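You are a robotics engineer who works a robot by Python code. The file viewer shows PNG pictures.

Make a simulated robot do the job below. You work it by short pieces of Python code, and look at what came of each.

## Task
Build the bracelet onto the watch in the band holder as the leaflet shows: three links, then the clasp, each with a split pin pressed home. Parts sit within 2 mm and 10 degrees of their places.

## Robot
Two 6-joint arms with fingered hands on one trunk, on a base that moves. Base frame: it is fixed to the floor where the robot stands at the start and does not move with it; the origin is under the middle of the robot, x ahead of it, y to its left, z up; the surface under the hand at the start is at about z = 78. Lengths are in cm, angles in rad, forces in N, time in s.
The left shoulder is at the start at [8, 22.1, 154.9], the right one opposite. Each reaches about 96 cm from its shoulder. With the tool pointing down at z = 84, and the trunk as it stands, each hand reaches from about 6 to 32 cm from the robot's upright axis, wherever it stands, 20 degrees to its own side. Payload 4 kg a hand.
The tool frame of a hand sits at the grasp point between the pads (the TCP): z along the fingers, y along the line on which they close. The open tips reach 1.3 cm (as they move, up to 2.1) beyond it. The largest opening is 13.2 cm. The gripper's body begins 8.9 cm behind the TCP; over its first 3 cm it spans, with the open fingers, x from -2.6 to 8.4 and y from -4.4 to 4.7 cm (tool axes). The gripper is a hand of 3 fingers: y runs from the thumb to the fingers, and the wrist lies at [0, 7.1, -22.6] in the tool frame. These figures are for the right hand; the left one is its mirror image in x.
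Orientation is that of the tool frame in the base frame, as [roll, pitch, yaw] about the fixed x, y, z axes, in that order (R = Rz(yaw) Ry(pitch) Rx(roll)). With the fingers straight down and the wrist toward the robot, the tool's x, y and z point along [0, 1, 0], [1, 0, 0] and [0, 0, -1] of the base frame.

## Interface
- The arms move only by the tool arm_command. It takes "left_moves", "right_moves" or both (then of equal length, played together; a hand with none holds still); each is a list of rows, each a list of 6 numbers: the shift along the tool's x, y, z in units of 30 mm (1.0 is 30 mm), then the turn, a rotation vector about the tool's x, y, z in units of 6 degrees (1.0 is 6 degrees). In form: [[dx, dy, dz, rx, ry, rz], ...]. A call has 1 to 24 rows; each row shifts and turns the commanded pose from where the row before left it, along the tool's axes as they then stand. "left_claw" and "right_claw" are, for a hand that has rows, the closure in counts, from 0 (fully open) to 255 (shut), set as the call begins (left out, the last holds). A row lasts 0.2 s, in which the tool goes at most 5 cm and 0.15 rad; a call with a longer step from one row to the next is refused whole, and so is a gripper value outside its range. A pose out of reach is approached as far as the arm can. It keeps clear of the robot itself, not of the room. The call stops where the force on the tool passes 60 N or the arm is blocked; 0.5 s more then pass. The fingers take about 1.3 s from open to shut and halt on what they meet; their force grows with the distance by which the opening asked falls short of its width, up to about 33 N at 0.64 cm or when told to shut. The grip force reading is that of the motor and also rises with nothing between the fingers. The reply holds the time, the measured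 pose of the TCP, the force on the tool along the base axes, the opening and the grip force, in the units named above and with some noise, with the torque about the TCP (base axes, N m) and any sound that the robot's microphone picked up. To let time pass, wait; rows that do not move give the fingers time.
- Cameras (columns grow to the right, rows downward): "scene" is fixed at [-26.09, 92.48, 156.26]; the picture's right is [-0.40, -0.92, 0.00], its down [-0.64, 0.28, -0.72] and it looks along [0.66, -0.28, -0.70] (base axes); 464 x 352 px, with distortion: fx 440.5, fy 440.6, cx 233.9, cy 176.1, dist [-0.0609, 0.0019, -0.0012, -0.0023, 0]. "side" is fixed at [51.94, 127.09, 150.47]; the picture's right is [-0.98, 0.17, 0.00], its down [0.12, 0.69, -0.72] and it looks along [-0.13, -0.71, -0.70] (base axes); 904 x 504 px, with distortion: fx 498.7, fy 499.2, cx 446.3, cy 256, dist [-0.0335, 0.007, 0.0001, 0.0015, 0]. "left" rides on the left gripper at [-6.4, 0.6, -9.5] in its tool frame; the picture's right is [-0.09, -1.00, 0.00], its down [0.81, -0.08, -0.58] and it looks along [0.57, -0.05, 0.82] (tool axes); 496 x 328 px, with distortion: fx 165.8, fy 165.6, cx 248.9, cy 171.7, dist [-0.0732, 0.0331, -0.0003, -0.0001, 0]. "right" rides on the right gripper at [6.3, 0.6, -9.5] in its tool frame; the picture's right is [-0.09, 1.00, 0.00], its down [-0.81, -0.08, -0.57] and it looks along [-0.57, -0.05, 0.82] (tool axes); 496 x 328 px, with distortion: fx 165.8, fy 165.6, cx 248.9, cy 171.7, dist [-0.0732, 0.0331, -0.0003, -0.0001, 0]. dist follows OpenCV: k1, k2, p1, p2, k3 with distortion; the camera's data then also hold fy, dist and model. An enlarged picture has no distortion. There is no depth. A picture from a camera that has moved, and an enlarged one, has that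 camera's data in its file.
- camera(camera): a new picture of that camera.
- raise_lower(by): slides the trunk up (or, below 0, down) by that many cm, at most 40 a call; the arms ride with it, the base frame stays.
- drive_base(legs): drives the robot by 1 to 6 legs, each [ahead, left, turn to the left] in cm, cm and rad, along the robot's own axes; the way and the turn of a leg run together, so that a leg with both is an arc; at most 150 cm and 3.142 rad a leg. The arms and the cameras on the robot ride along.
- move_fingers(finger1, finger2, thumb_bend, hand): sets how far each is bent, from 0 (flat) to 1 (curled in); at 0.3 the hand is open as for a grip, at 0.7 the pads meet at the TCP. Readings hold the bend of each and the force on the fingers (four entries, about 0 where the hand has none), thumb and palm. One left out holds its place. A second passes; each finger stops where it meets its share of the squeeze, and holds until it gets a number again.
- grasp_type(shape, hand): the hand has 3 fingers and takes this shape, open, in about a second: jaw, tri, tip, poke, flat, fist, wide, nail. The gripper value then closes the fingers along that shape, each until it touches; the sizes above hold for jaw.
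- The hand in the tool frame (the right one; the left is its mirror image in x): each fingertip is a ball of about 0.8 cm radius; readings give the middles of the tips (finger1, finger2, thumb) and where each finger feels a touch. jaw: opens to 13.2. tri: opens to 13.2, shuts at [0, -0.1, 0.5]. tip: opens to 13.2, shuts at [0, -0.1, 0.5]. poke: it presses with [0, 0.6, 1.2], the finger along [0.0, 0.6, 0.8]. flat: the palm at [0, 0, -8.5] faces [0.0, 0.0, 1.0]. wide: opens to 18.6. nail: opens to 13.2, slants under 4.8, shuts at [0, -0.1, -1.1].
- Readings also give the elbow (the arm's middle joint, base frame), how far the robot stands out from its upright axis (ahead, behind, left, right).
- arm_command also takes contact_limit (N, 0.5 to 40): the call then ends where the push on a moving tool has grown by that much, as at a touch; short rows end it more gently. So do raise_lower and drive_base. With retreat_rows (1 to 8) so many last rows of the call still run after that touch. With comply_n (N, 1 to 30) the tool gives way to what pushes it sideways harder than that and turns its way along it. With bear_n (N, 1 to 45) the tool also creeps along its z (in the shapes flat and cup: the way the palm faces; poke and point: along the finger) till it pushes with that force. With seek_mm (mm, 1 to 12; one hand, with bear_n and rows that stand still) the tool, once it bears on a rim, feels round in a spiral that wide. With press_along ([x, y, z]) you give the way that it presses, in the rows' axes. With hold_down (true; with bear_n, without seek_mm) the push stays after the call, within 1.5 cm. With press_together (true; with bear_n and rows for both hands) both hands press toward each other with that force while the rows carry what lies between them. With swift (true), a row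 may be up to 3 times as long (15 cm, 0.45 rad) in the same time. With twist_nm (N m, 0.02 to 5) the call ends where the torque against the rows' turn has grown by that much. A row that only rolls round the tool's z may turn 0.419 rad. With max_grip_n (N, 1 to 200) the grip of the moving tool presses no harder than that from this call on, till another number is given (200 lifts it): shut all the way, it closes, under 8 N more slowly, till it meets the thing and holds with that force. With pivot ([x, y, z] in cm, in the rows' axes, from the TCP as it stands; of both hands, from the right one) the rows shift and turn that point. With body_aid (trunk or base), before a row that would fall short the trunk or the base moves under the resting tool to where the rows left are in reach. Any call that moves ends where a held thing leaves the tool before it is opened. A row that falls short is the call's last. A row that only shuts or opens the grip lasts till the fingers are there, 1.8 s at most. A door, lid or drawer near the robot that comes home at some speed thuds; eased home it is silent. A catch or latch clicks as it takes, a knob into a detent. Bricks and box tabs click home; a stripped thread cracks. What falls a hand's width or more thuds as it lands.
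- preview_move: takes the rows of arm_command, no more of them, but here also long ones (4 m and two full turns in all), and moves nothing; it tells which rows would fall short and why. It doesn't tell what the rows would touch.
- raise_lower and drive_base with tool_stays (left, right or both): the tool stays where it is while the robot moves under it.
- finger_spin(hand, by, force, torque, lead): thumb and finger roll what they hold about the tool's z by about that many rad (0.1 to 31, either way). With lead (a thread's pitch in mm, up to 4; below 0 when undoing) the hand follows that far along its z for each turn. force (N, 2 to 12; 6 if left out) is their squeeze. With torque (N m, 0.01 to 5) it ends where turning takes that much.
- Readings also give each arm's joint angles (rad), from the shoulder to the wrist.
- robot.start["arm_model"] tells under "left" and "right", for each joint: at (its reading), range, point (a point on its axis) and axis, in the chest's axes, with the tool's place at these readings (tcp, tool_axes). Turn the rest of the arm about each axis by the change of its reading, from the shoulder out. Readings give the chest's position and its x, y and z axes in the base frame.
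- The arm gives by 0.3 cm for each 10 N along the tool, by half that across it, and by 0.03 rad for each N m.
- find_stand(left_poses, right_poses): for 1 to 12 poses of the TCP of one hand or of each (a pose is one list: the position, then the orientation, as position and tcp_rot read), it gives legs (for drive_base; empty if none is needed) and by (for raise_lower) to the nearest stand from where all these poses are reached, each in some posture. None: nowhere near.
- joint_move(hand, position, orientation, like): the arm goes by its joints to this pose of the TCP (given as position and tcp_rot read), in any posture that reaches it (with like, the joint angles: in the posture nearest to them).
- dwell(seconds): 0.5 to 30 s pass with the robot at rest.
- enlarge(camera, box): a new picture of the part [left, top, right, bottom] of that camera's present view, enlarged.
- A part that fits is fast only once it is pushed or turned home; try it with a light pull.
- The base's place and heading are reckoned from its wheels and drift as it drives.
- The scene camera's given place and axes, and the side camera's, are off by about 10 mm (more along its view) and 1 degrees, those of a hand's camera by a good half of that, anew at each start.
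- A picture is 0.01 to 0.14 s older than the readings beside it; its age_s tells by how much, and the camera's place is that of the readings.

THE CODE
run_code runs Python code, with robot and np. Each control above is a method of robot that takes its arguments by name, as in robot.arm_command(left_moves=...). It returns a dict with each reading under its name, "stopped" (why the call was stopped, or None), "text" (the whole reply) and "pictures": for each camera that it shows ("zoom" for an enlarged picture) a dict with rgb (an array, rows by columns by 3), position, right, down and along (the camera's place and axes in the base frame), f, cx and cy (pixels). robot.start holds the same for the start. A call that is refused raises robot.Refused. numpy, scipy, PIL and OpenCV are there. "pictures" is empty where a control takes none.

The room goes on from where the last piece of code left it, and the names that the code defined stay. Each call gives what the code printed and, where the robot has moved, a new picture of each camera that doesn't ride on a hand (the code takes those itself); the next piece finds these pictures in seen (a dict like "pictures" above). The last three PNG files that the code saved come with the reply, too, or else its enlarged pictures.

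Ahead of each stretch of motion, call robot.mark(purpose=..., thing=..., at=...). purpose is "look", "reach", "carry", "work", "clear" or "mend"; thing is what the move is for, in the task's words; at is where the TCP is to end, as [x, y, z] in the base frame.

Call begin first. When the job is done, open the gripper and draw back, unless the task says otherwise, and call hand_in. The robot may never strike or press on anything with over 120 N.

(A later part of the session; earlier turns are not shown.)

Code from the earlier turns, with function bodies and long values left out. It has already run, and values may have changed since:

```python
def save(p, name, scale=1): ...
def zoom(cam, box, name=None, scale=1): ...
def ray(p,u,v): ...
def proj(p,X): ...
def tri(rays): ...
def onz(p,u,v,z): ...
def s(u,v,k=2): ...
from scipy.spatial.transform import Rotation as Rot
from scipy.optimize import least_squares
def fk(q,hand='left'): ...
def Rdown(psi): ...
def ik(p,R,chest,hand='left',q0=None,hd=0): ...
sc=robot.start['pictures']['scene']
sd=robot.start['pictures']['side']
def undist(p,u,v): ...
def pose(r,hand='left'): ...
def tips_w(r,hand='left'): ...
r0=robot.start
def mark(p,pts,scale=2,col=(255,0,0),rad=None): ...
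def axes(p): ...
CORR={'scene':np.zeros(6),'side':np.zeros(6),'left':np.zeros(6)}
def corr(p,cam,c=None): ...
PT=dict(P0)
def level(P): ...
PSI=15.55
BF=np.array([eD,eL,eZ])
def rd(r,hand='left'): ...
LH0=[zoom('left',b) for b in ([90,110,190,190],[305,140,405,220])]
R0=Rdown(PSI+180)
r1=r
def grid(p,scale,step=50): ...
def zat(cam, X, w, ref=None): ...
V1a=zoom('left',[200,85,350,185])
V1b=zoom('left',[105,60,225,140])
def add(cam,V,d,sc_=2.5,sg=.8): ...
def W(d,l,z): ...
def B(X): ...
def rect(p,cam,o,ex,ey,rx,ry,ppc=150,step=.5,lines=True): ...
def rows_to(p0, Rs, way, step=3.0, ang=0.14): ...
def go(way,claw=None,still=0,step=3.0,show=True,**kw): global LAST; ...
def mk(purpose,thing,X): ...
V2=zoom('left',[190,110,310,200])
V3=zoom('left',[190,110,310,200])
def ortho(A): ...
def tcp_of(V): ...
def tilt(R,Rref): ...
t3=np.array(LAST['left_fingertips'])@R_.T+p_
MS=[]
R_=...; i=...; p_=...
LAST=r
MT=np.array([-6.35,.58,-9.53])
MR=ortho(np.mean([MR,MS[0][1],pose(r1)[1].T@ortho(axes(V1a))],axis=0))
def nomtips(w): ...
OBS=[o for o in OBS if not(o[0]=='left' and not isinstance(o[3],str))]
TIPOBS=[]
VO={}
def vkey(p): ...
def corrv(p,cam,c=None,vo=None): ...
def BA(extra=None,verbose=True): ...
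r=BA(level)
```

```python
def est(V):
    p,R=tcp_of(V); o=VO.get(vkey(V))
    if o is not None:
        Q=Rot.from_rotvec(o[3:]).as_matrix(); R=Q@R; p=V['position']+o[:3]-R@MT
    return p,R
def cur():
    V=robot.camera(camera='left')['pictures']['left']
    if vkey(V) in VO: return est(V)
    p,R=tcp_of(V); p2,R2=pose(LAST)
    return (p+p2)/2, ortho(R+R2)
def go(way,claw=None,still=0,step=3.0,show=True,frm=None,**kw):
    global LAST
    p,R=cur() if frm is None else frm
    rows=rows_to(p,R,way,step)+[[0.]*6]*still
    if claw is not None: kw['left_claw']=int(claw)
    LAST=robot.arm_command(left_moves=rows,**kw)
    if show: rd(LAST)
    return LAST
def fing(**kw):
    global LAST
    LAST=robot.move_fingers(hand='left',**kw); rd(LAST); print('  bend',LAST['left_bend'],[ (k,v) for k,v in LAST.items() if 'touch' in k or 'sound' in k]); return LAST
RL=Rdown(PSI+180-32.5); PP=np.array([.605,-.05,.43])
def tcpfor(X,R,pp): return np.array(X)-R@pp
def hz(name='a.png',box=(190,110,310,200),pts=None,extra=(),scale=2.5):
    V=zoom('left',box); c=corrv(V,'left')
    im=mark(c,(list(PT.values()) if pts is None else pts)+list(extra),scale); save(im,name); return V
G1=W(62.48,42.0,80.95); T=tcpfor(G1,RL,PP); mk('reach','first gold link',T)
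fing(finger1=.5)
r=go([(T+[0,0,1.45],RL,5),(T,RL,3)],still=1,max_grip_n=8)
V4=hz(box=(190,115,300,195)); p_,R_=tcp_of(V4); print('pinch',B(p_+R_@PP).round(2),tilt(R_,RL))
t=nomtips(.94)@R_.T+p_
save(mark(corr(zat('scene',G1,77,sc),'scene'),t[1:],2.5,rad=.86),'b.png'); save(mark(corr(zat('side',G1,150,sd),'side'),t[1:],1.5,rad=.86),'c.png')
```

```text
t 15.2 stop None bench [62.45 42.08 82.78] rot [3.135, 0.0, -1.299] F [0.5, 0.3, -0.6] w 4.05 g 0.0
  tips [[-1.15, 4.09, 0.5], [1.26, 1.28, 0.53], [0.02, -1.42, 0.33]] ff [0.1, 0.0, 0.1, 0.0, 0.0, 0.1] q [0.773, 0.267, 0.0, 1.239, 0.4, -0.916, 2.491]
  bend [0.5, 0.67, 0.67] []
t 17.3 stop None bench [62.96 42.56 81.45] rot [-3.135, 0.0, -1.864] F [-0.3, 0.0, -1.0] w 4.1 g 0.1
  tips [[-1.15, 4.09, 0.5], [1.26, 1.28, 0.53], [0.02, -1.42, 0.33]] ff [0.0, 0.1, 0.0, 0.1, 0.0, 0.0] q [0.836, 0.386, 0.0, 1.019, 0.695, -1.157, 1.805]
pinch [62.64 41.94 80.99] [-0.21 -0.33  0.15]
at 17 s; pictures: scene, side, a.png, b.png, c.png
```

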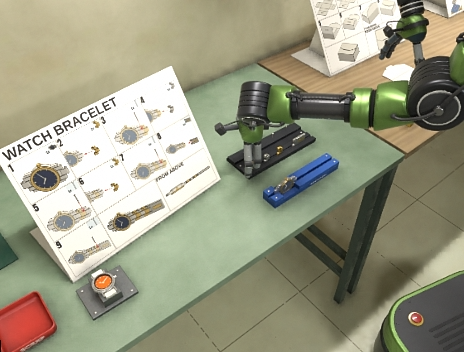

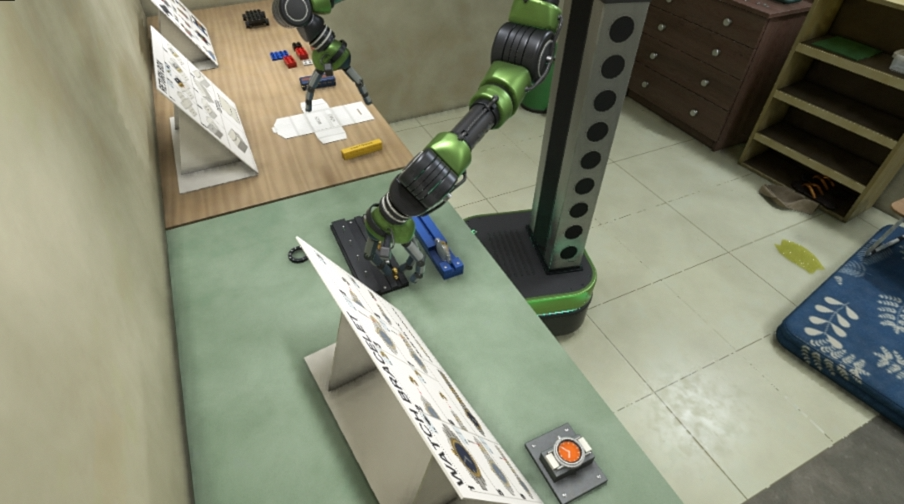

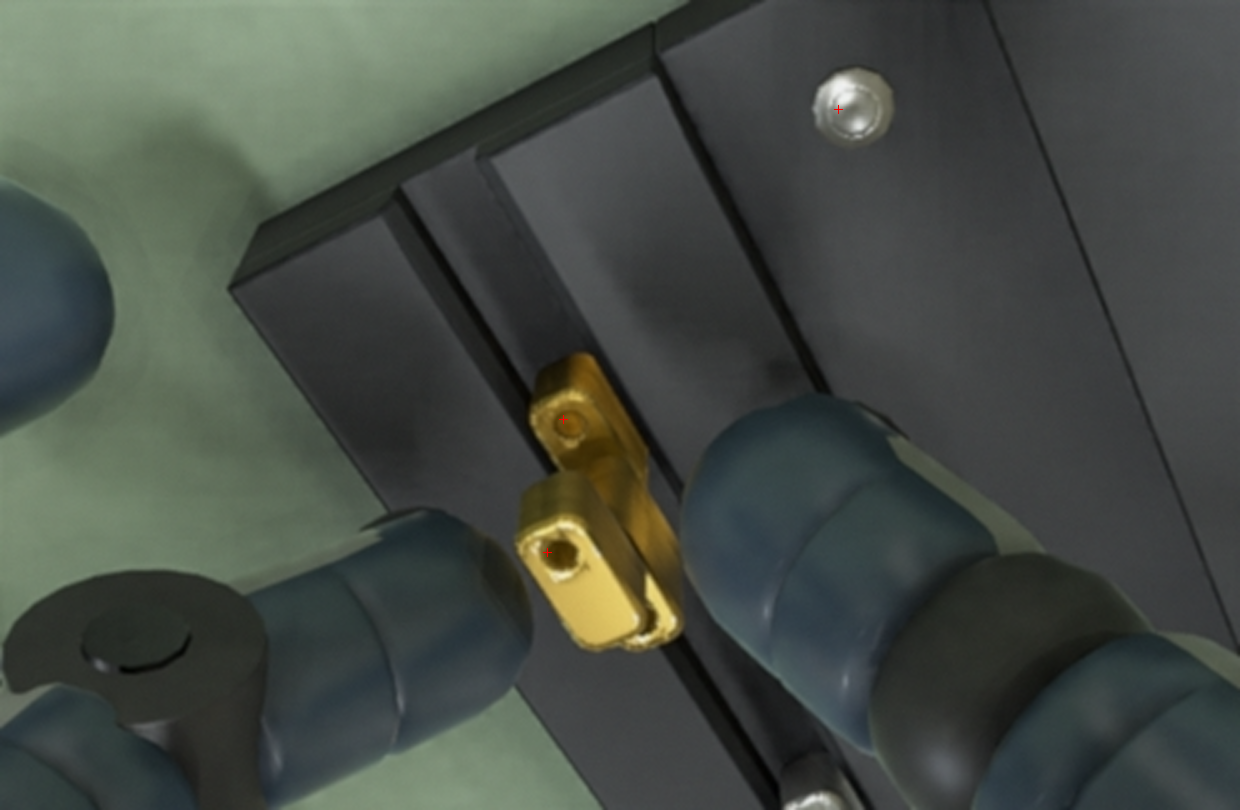

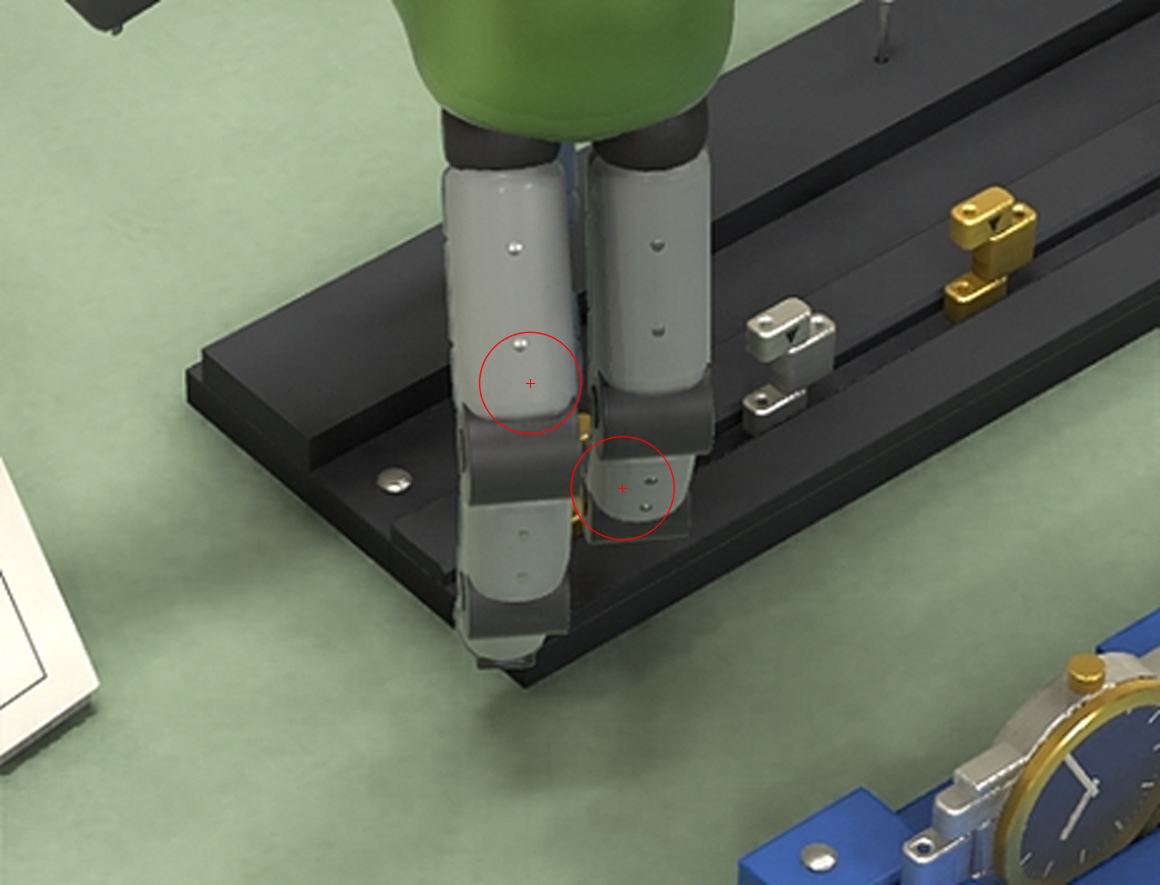

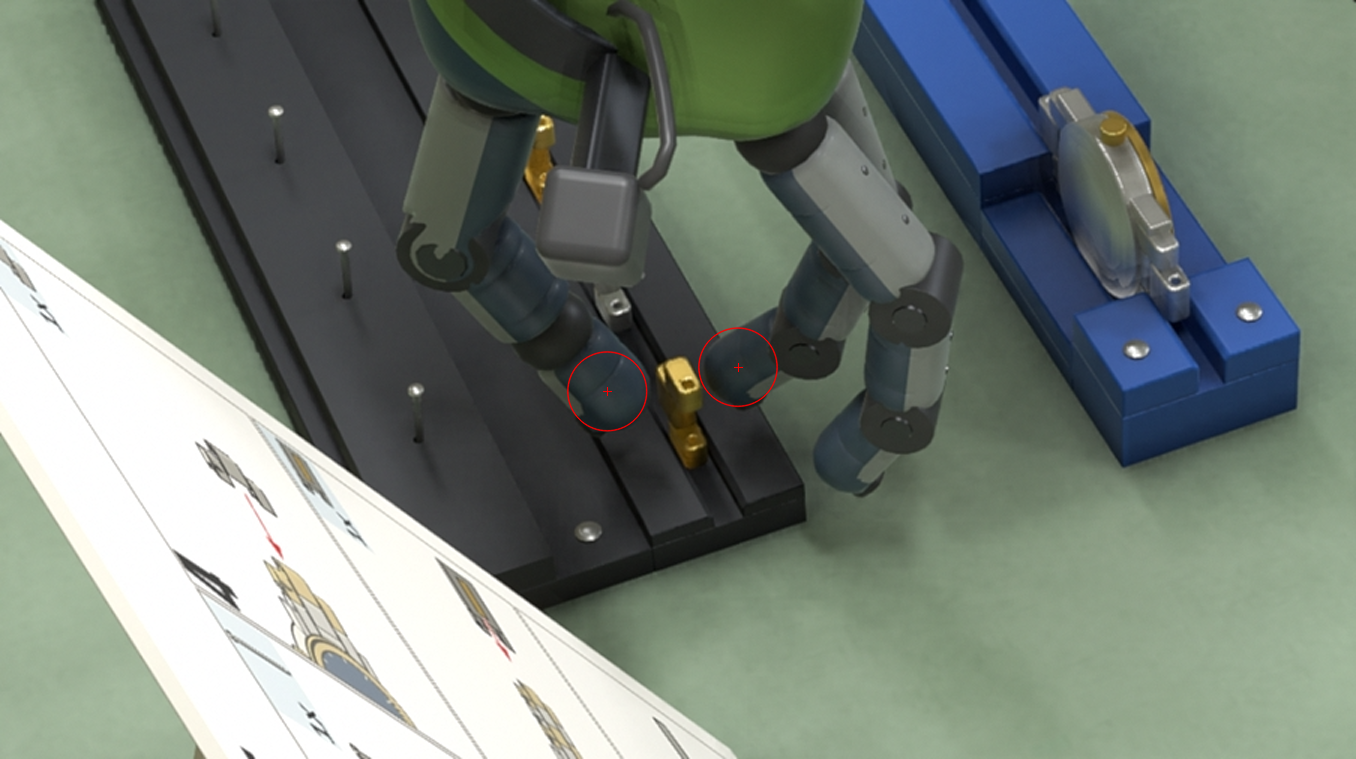

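```python
add('left',V4,{'tscrA':(853,107),'L1hole':(560,553),'L1low':(569,425)})
V4b=hz('a.png',box=(40,100,190,230)); V4c=hz('b.png',box=(270,110,400,230))
save(robot.camera(camera='left')['pictures']['left'],'c.png',2)
```

```text
at 17 s; pictures: a.png, b.png, c.png
```

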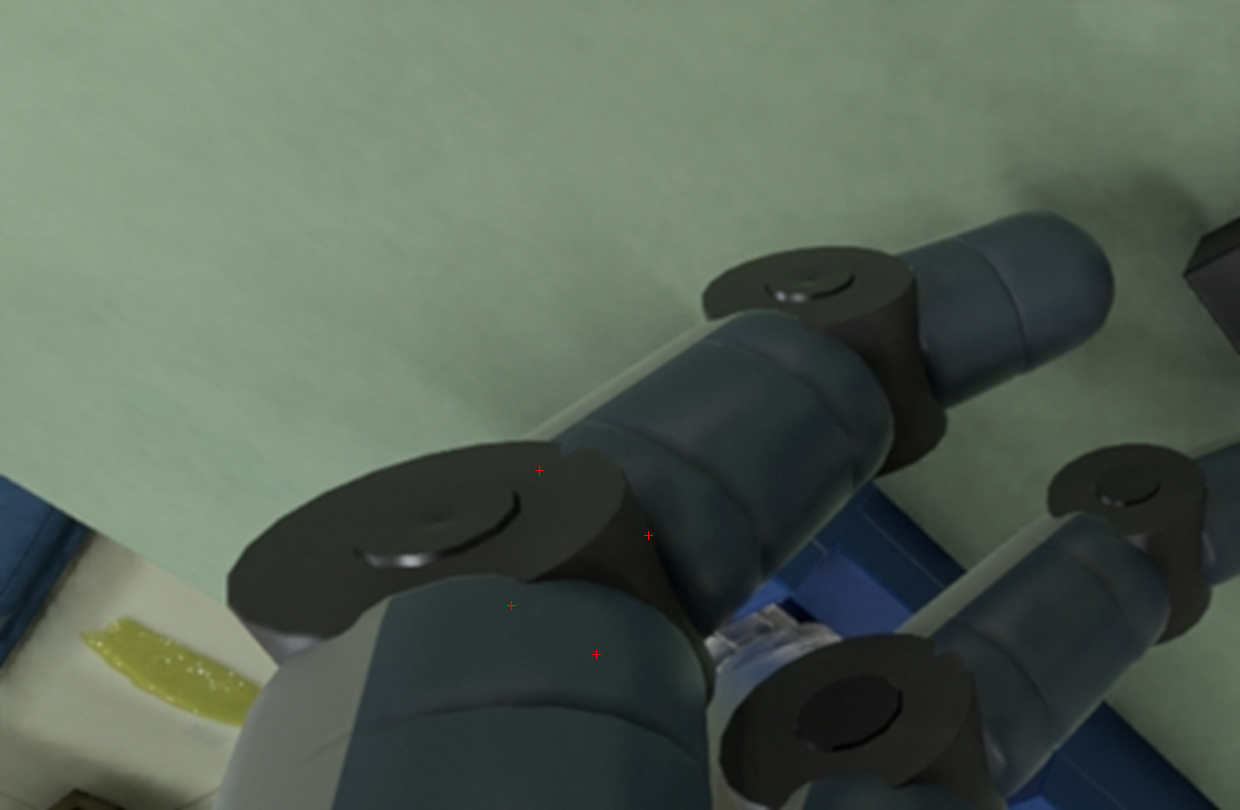

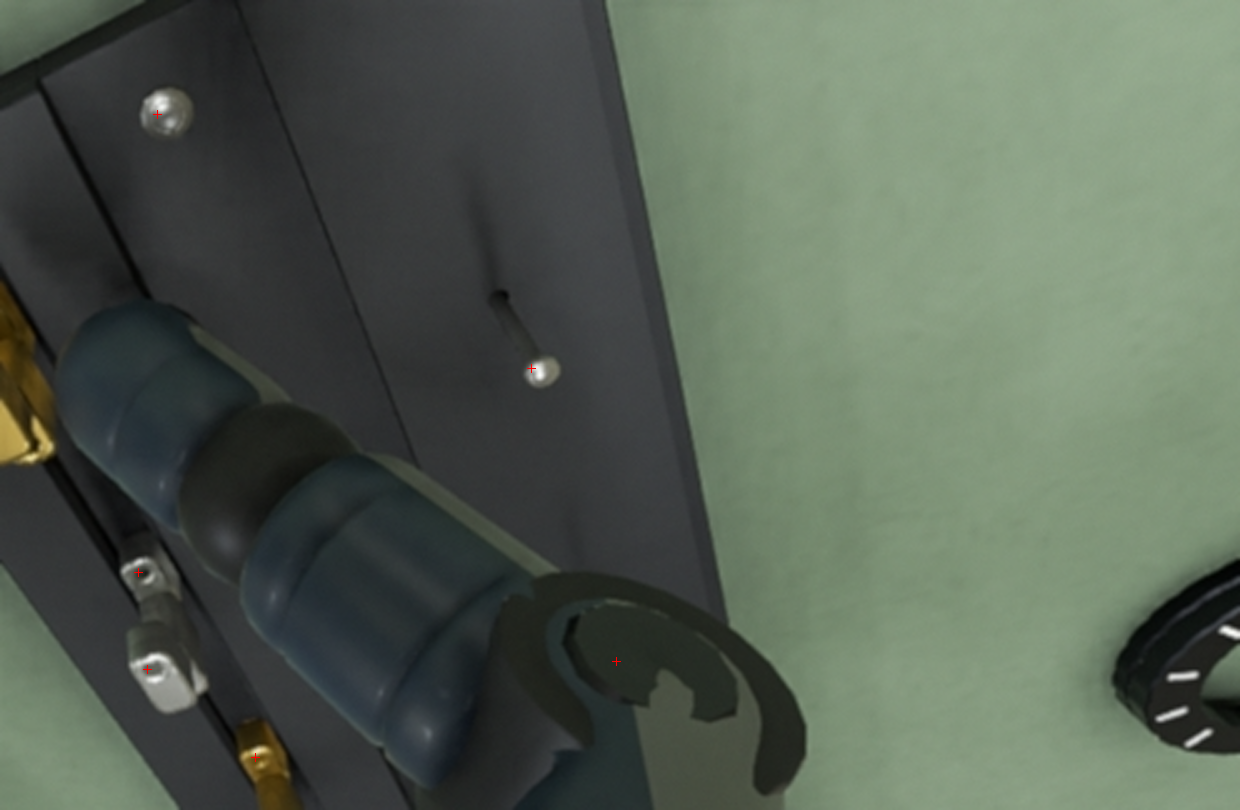

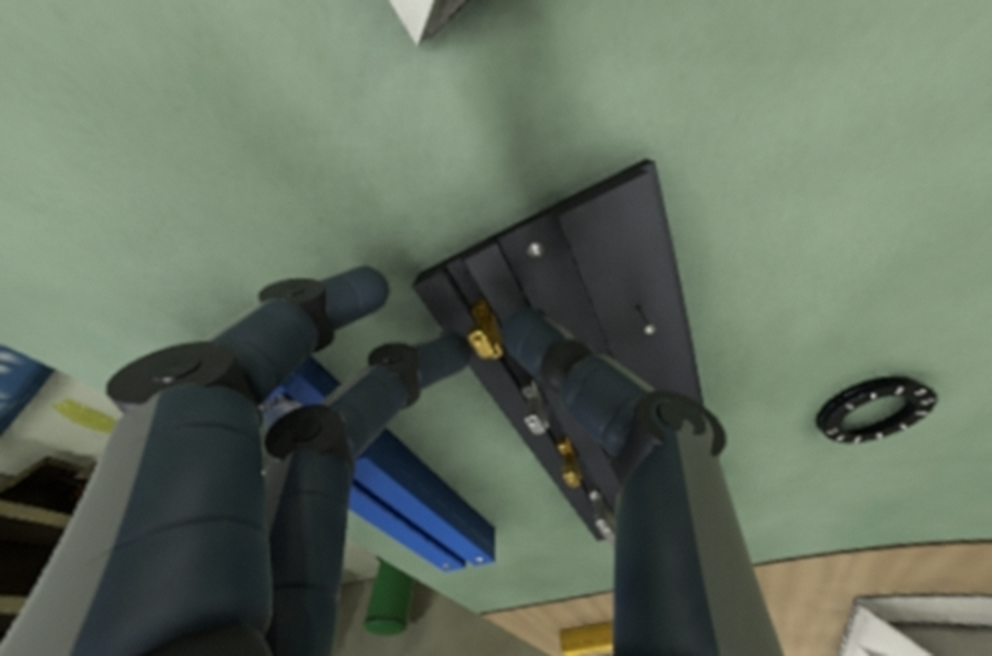

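```python
add('left',V4c,{'pin1':(541,371),'L2low':(146,575),'L2hole':(155,669),'L3low':(260,755)})
r=BA(level)
for k in ('L1hole','L2hole','pin1','wholeL','hs1','hs2','hs3','hs4'): print(k,B(PT[k]).round(2))
p_,R_=est(V4); print('pinch',B(p_+R_@PP).round(3),tilt(R_,RL))
```

```text
cost 31.965092766278467 258
scene [-0.93 -0.45  0.61] [ 0.08 -0.56 -0.15]
side [ 0.22 -0.17 -0.31] [ 0.62  0.37 -0.63]
left [ 0.43 -0.06  0.26] [-0.21 -0.36 -0.26]
[ 61.5  48.3 102.5] [-0.011 -0.037  0.035] [-0.01  0.05  0.01]
[61.7 48.4 94.6] [ 0.033 -0.039 -0.023] [-0.01  0.    0.05]
[61.8 48.3 92.4] [ 0.089  0.025 -0.023] [ 0.02 -0.07 -0.03]
[65.7 48.2 91. ] [-0.045  0.023 -0.028] [-0.01  0.02 -0.01]
tips [-0.8 -1.4 -0.9  0.3  1.7  0.9]
L1hole [62.5  42.49 81.31]
L2hole [62.51 37.79 81.3 ]
pin1 [67.93 40.17 81.28]
wholeL [51.53 44.2  81.51]
hs1 [52.93 45.09 80.72]
hs2 [50.13 45.08 80.73]
hs3 [52.93 25.11 80.73]
hs4 [50.12 25.11 80.73]
pinch [62.594 41.963 80.969] [-0.22 -0.31  0.14]
at 17 s; pictures: none, as the robot has not moved
```

```python
def shift(d=0,l=0,z=0,n=1,still=1,show=True,**kw):
    global LAST
    p,R=pose(LAST); v=R.T@W(d,l,z)/3/n
    LAST=robot.arm_command(left_moves=[[float(x) for x in v]+[0.,0.,0.]]*n+[[0.]*6]*still,**kw)
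    if show: rd(LAST)
    return LAST
shift(d=-.09,l=.03)
V5=hz('a.png',box=(190,115,300,195))
fing(finger2=.70,thumb_bend=.70); print(LAST['text'])
V6=hz('b.png',box=(190,115,300,195))
for V in (V5,V6):
    p_,R_=tcp_of(V); print('pinch',B(p_+R_@PP).round(2),tilt(R_,RL))
save(zat('side',G1,150,sd),'c.png',1.5)
```

```text
t 18.1 stop None bench [62.8  42.54 81.33] rot [-3.135, 0.0, -1.864] F [-0.7, 0.0, -0.4] w 4.1 g 0.2
  tips [[-1.15, 4.09, 0.5], [1.26, 1.28, 0.53], [0.02, -1.42, 0.33]] ff [0.0, 0.1, 0.1, 0.0, 0.0, 0.1] q [0.838, 0.382, 0.0, 1.025, 0.695, -1.159, 1.803]
t 18.9 stop None bench [62.81 42.54 81.34] rot [-3.135, 0.0, -1.864] F [0.1, 0.0, -0.5] w 3.73 g 0.7
  tips [[-1.15, 4.09, 0.5], [1.15, 0.91, 0.54], [0.09, -1.01, 0.35]] ff [0.0, 0.4, 0.0, 0.0, 0.3, 0.0] q [0.838, 0.382, 0.0, 1.025, 0.695, -1.159, 1.805]
  bend [0.5, 0.69, 0.7] []
clock: 18.9
left_position: [49.11, 57.82, 81.34]
left_tcp_rot: [-3.135, 0.0, -1.864]
left_ft_force: [0.1, 0.0, -0.5]
left_mean force: [0.11, 0.24, 0.08]
left_wrist_torque: [-0.02, -0.02, -0.02]
left_width: 3.73
left_grip_force: 0.7
left_shape: fingers
left_bend: [0.5, 0.69, 0.7]
left_finger forces: [0.0, 0.4, 0.0, 0.0, 0.3, 0.0]
left_fingertips: [[-1.15, 4.09, 0.5], [1.15, 0.91, 0.54], [0.09, -1.01, 0.35]]
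left_joint angles: [0.838, 0.382, 0.0, 1.025, 0.695, -1.159, 1.805]
left_elbow: [19.84, 35.2, 113.41]
right_position: [57.69, 6.97, 92.38]
right_tcp_rot: [-3.141, 0.001, 1.571]
right_ft_force: [-0.5, -0.1, 0.4]
right_mean force: [0.46, 0.16, -0.07]
right_wrist_torque: [0.0, -0.02, 0.01]
right_width: 13.19
right_grip_force: 0.1
right_shape: jaw
right_bend: [0.3, 0.3, 0.3]
right_finger forces: [0.0, 0.0, 0.0, 0.0, 0.0, 0.1]
right_fingertips: [[1.16, 7.44, 0.49], [-1.25, 7.36, 0.45], [-0.02, -7.55, 0.38]]
right_joint angles: [-0.473, 0.841, 0.0, 0.559, 0.332, -2.019, 0.522]
right_elbow: [35.35, -8.01, 124.95]
trunk travel left (down, up): [-72.1, 11.9]
robot x, y, heading: [0.21, 0.05, -0.0]
stands out: [71.4, 29.0, 66.9, 31.5]
chest position: [0.42, 0.18, 146.72]
chest axes: [[1.0, 0.0, -0.0029], [0.0, 1.0, -0.0018], [0.0029, 0.0018, 1.0]]
pinch [62.5  42.08 81.02] [-0.12 -0.49  0.13]
pinch [62.51 42.08 81.03] [-0.11 -0.49  0.13]
at 19 s; pictures: scene, side, a.png, b.png, c.png
```

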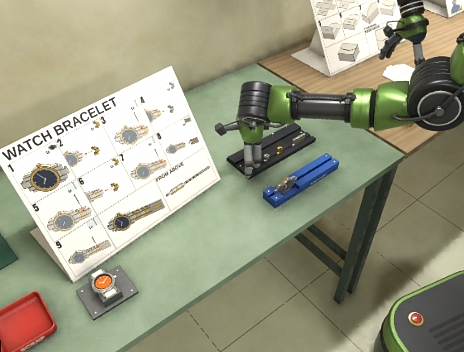

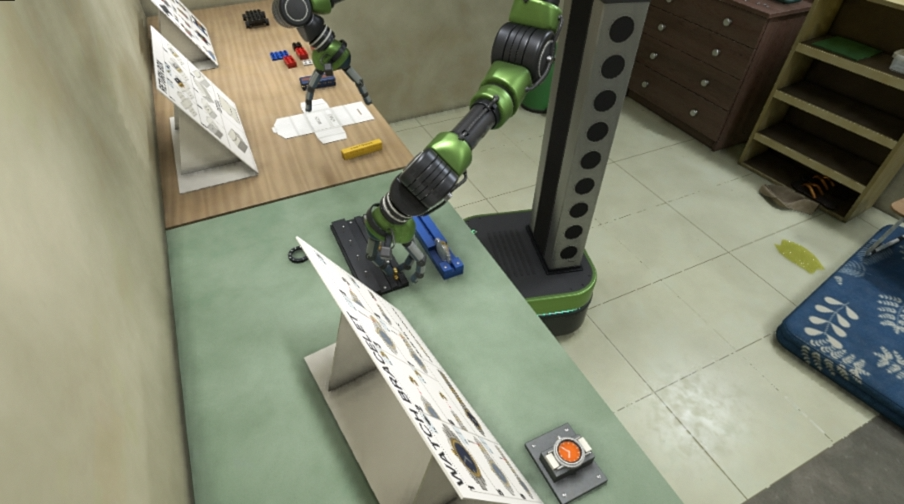

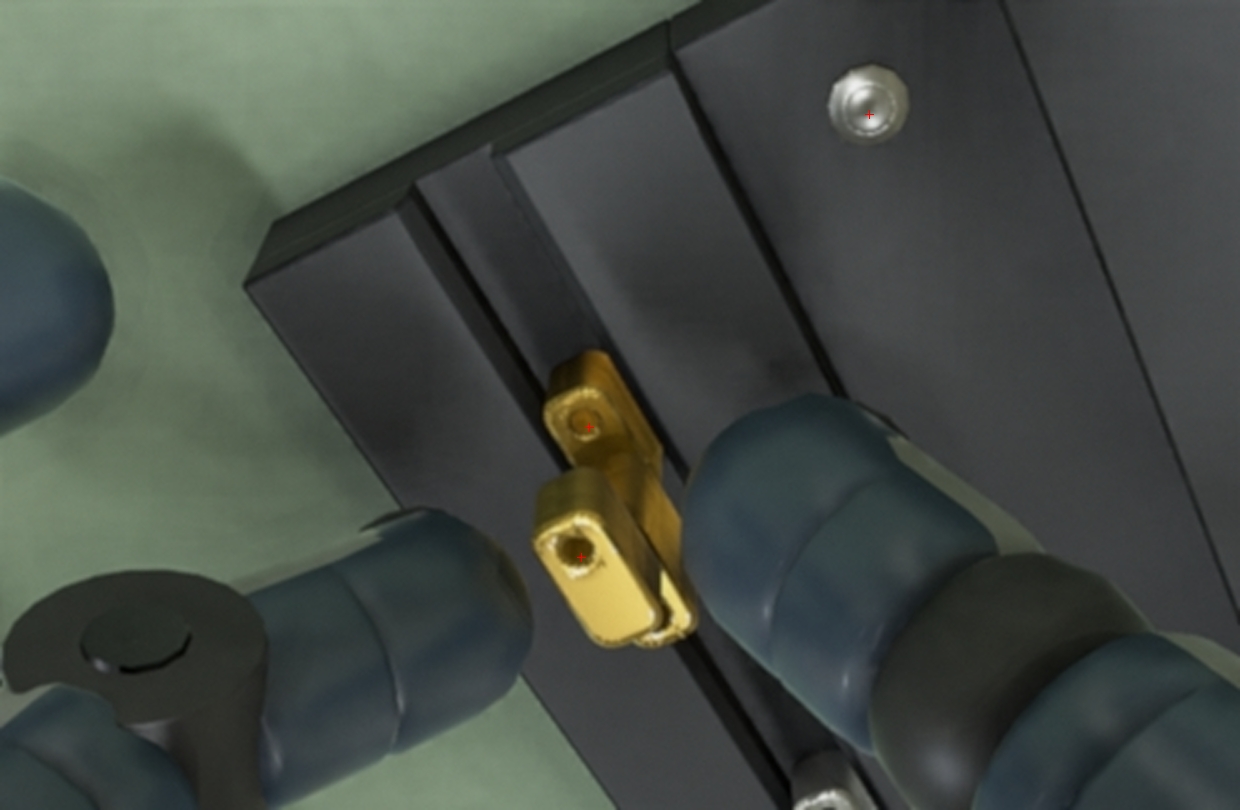

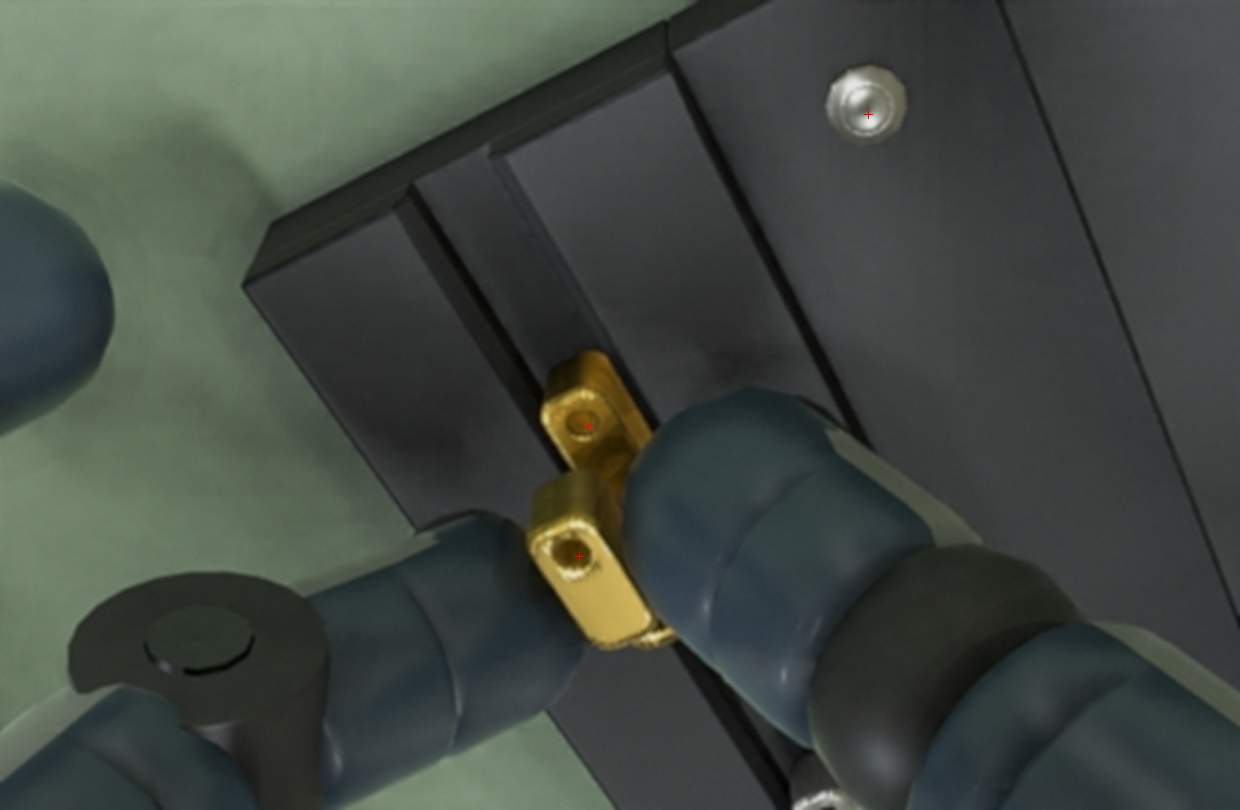

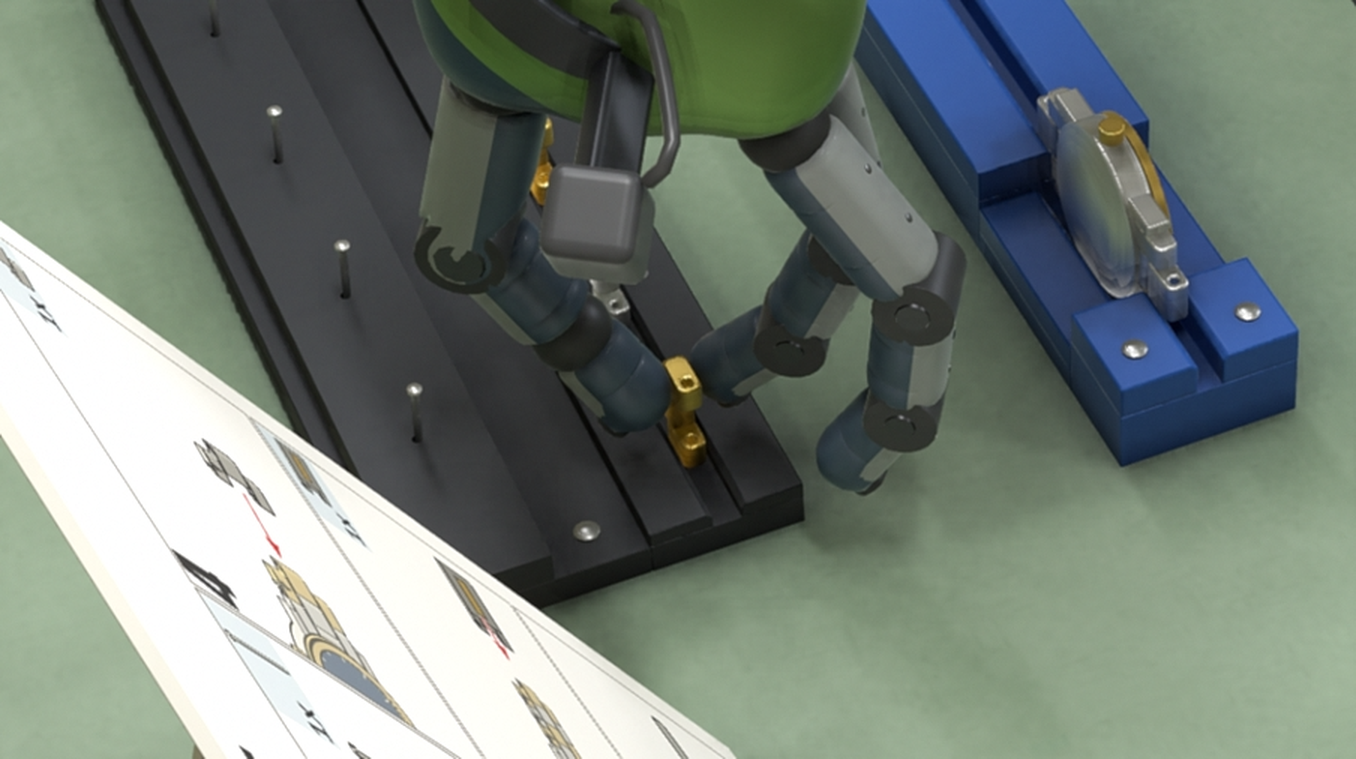

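```python
fing(finger2=.72,thumb_bend=.72)
V7=hz('a.png',box=(190,115,300,195))
save(zat('side',G1,150,sd),'c.png',1.5)
```

```text
t 19.9 stop None bench [62.81 42.53 81.33] rot [-3.135, 0.0, -1.864] F [-0.3, 0.0, -0.2] w 3.33 g 5.4
  tips [[-1.15, 4.09, 0.5], [1.15, 0.91, 0.54], [-0.04, -0.5, 0.31]] ff [0.1, 5.5, 0.0, 0.0, 5.2, 0.1] q [0.838, 0.382, 0.0, 1.023, 0.695, -1.159, 1.805]
  bend [0.5, 0.7, 0.72] [('left_touch', [None, [0.76, 0.37, 0.44], [0.42, -0.04, 0.27]])]
at 20 s; pictures: scene, side, a.png, c.png
```

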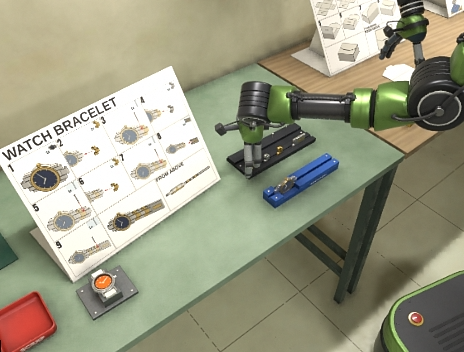

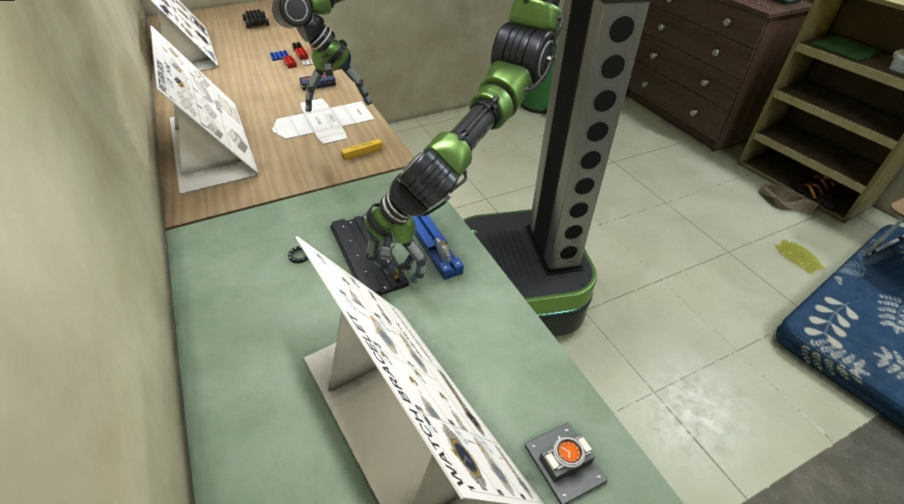

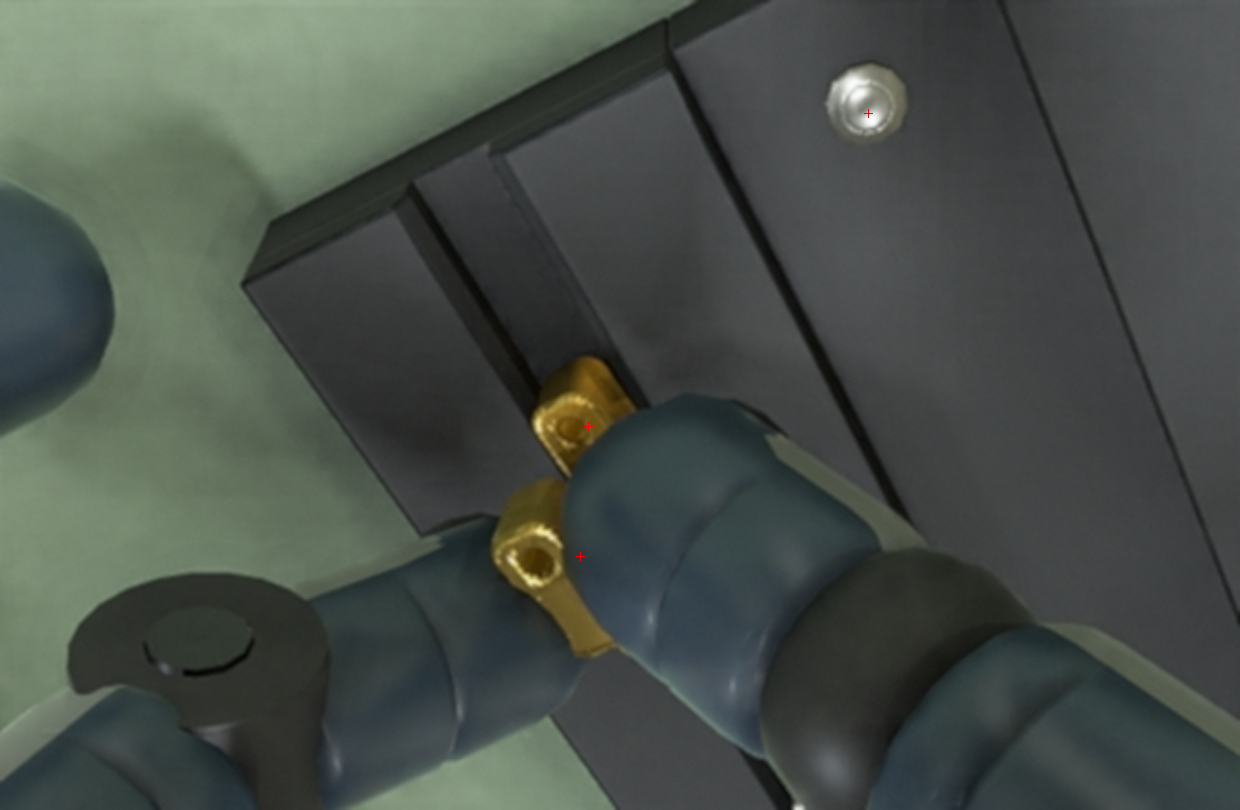

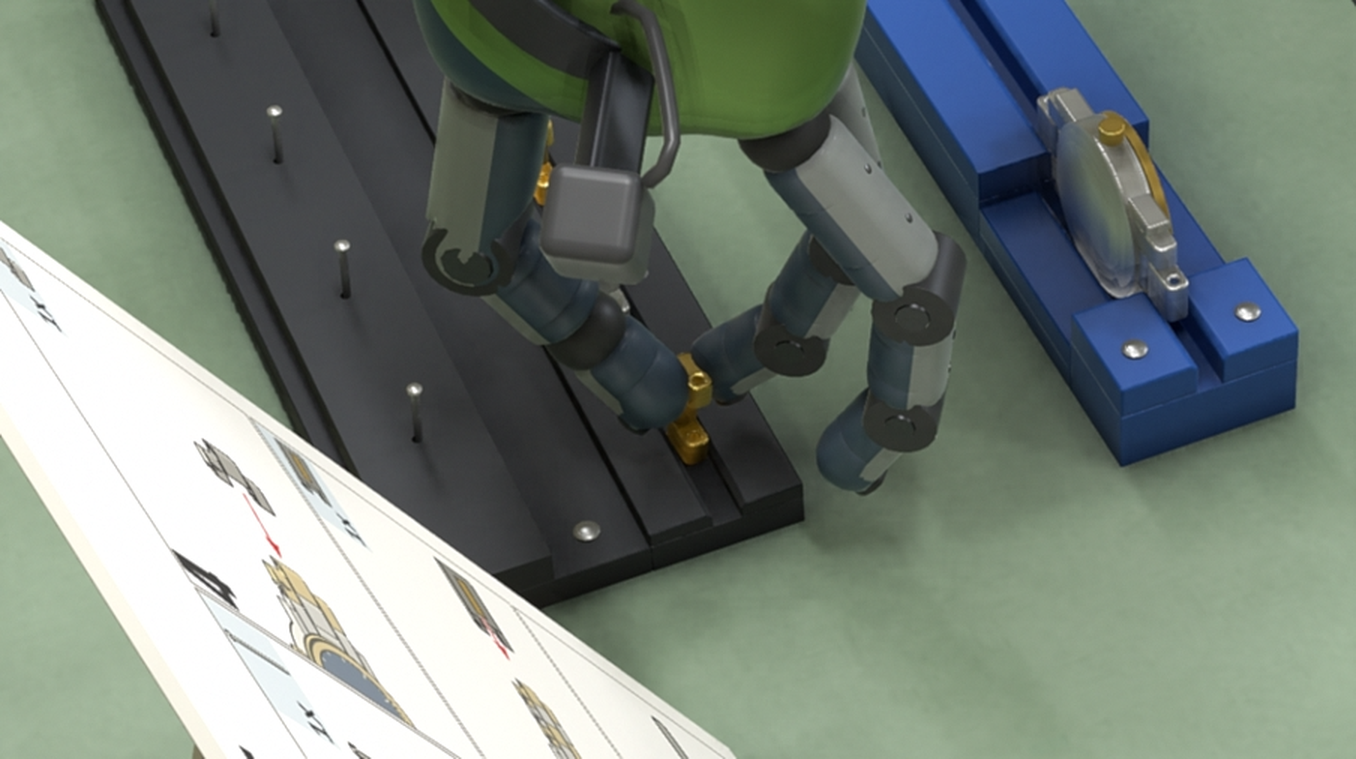

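```python
mk('carry','first gold link',W(51.8,36.5,84.3))
shift(z=3.2,n=4); print(LAST.get('left_touch'))
V8=hz('a.png',box=(190,115,300,195),pts=[])
p_,R_=tcp_of(V8); X=p_+R_@PP
S8=zat('scene',X,77,sc); D8=zat('side',X,150,sd); save(S8,'b.png',2.5); save(D8['rgb'][130:380,300:620],'c.png',4)
```

```text
t 21.3 stop None bench [62.73 42.4  84.58] rot [-3.135, 0.002, -1.864] F [0.1, -0.1, -0.4] w 3.29 g 6.0
  tips [[-1.15, 4.09, 0.5], [1.15, 0.91, 0.54], [-0.04, -0.5, 0.31]] ff [0.0, 5.7, 0.0, 0.0, 5.7, 0.0] q [0.836, 0.356, 0.0, 1.159, 0.667, -1.243, 1.878]
[None, [0.78, 0.43, 0.42], [0.36, -0.04, 0.43]]
at 21 s; pictures: scene, side, a.png, b.png, c.png
```

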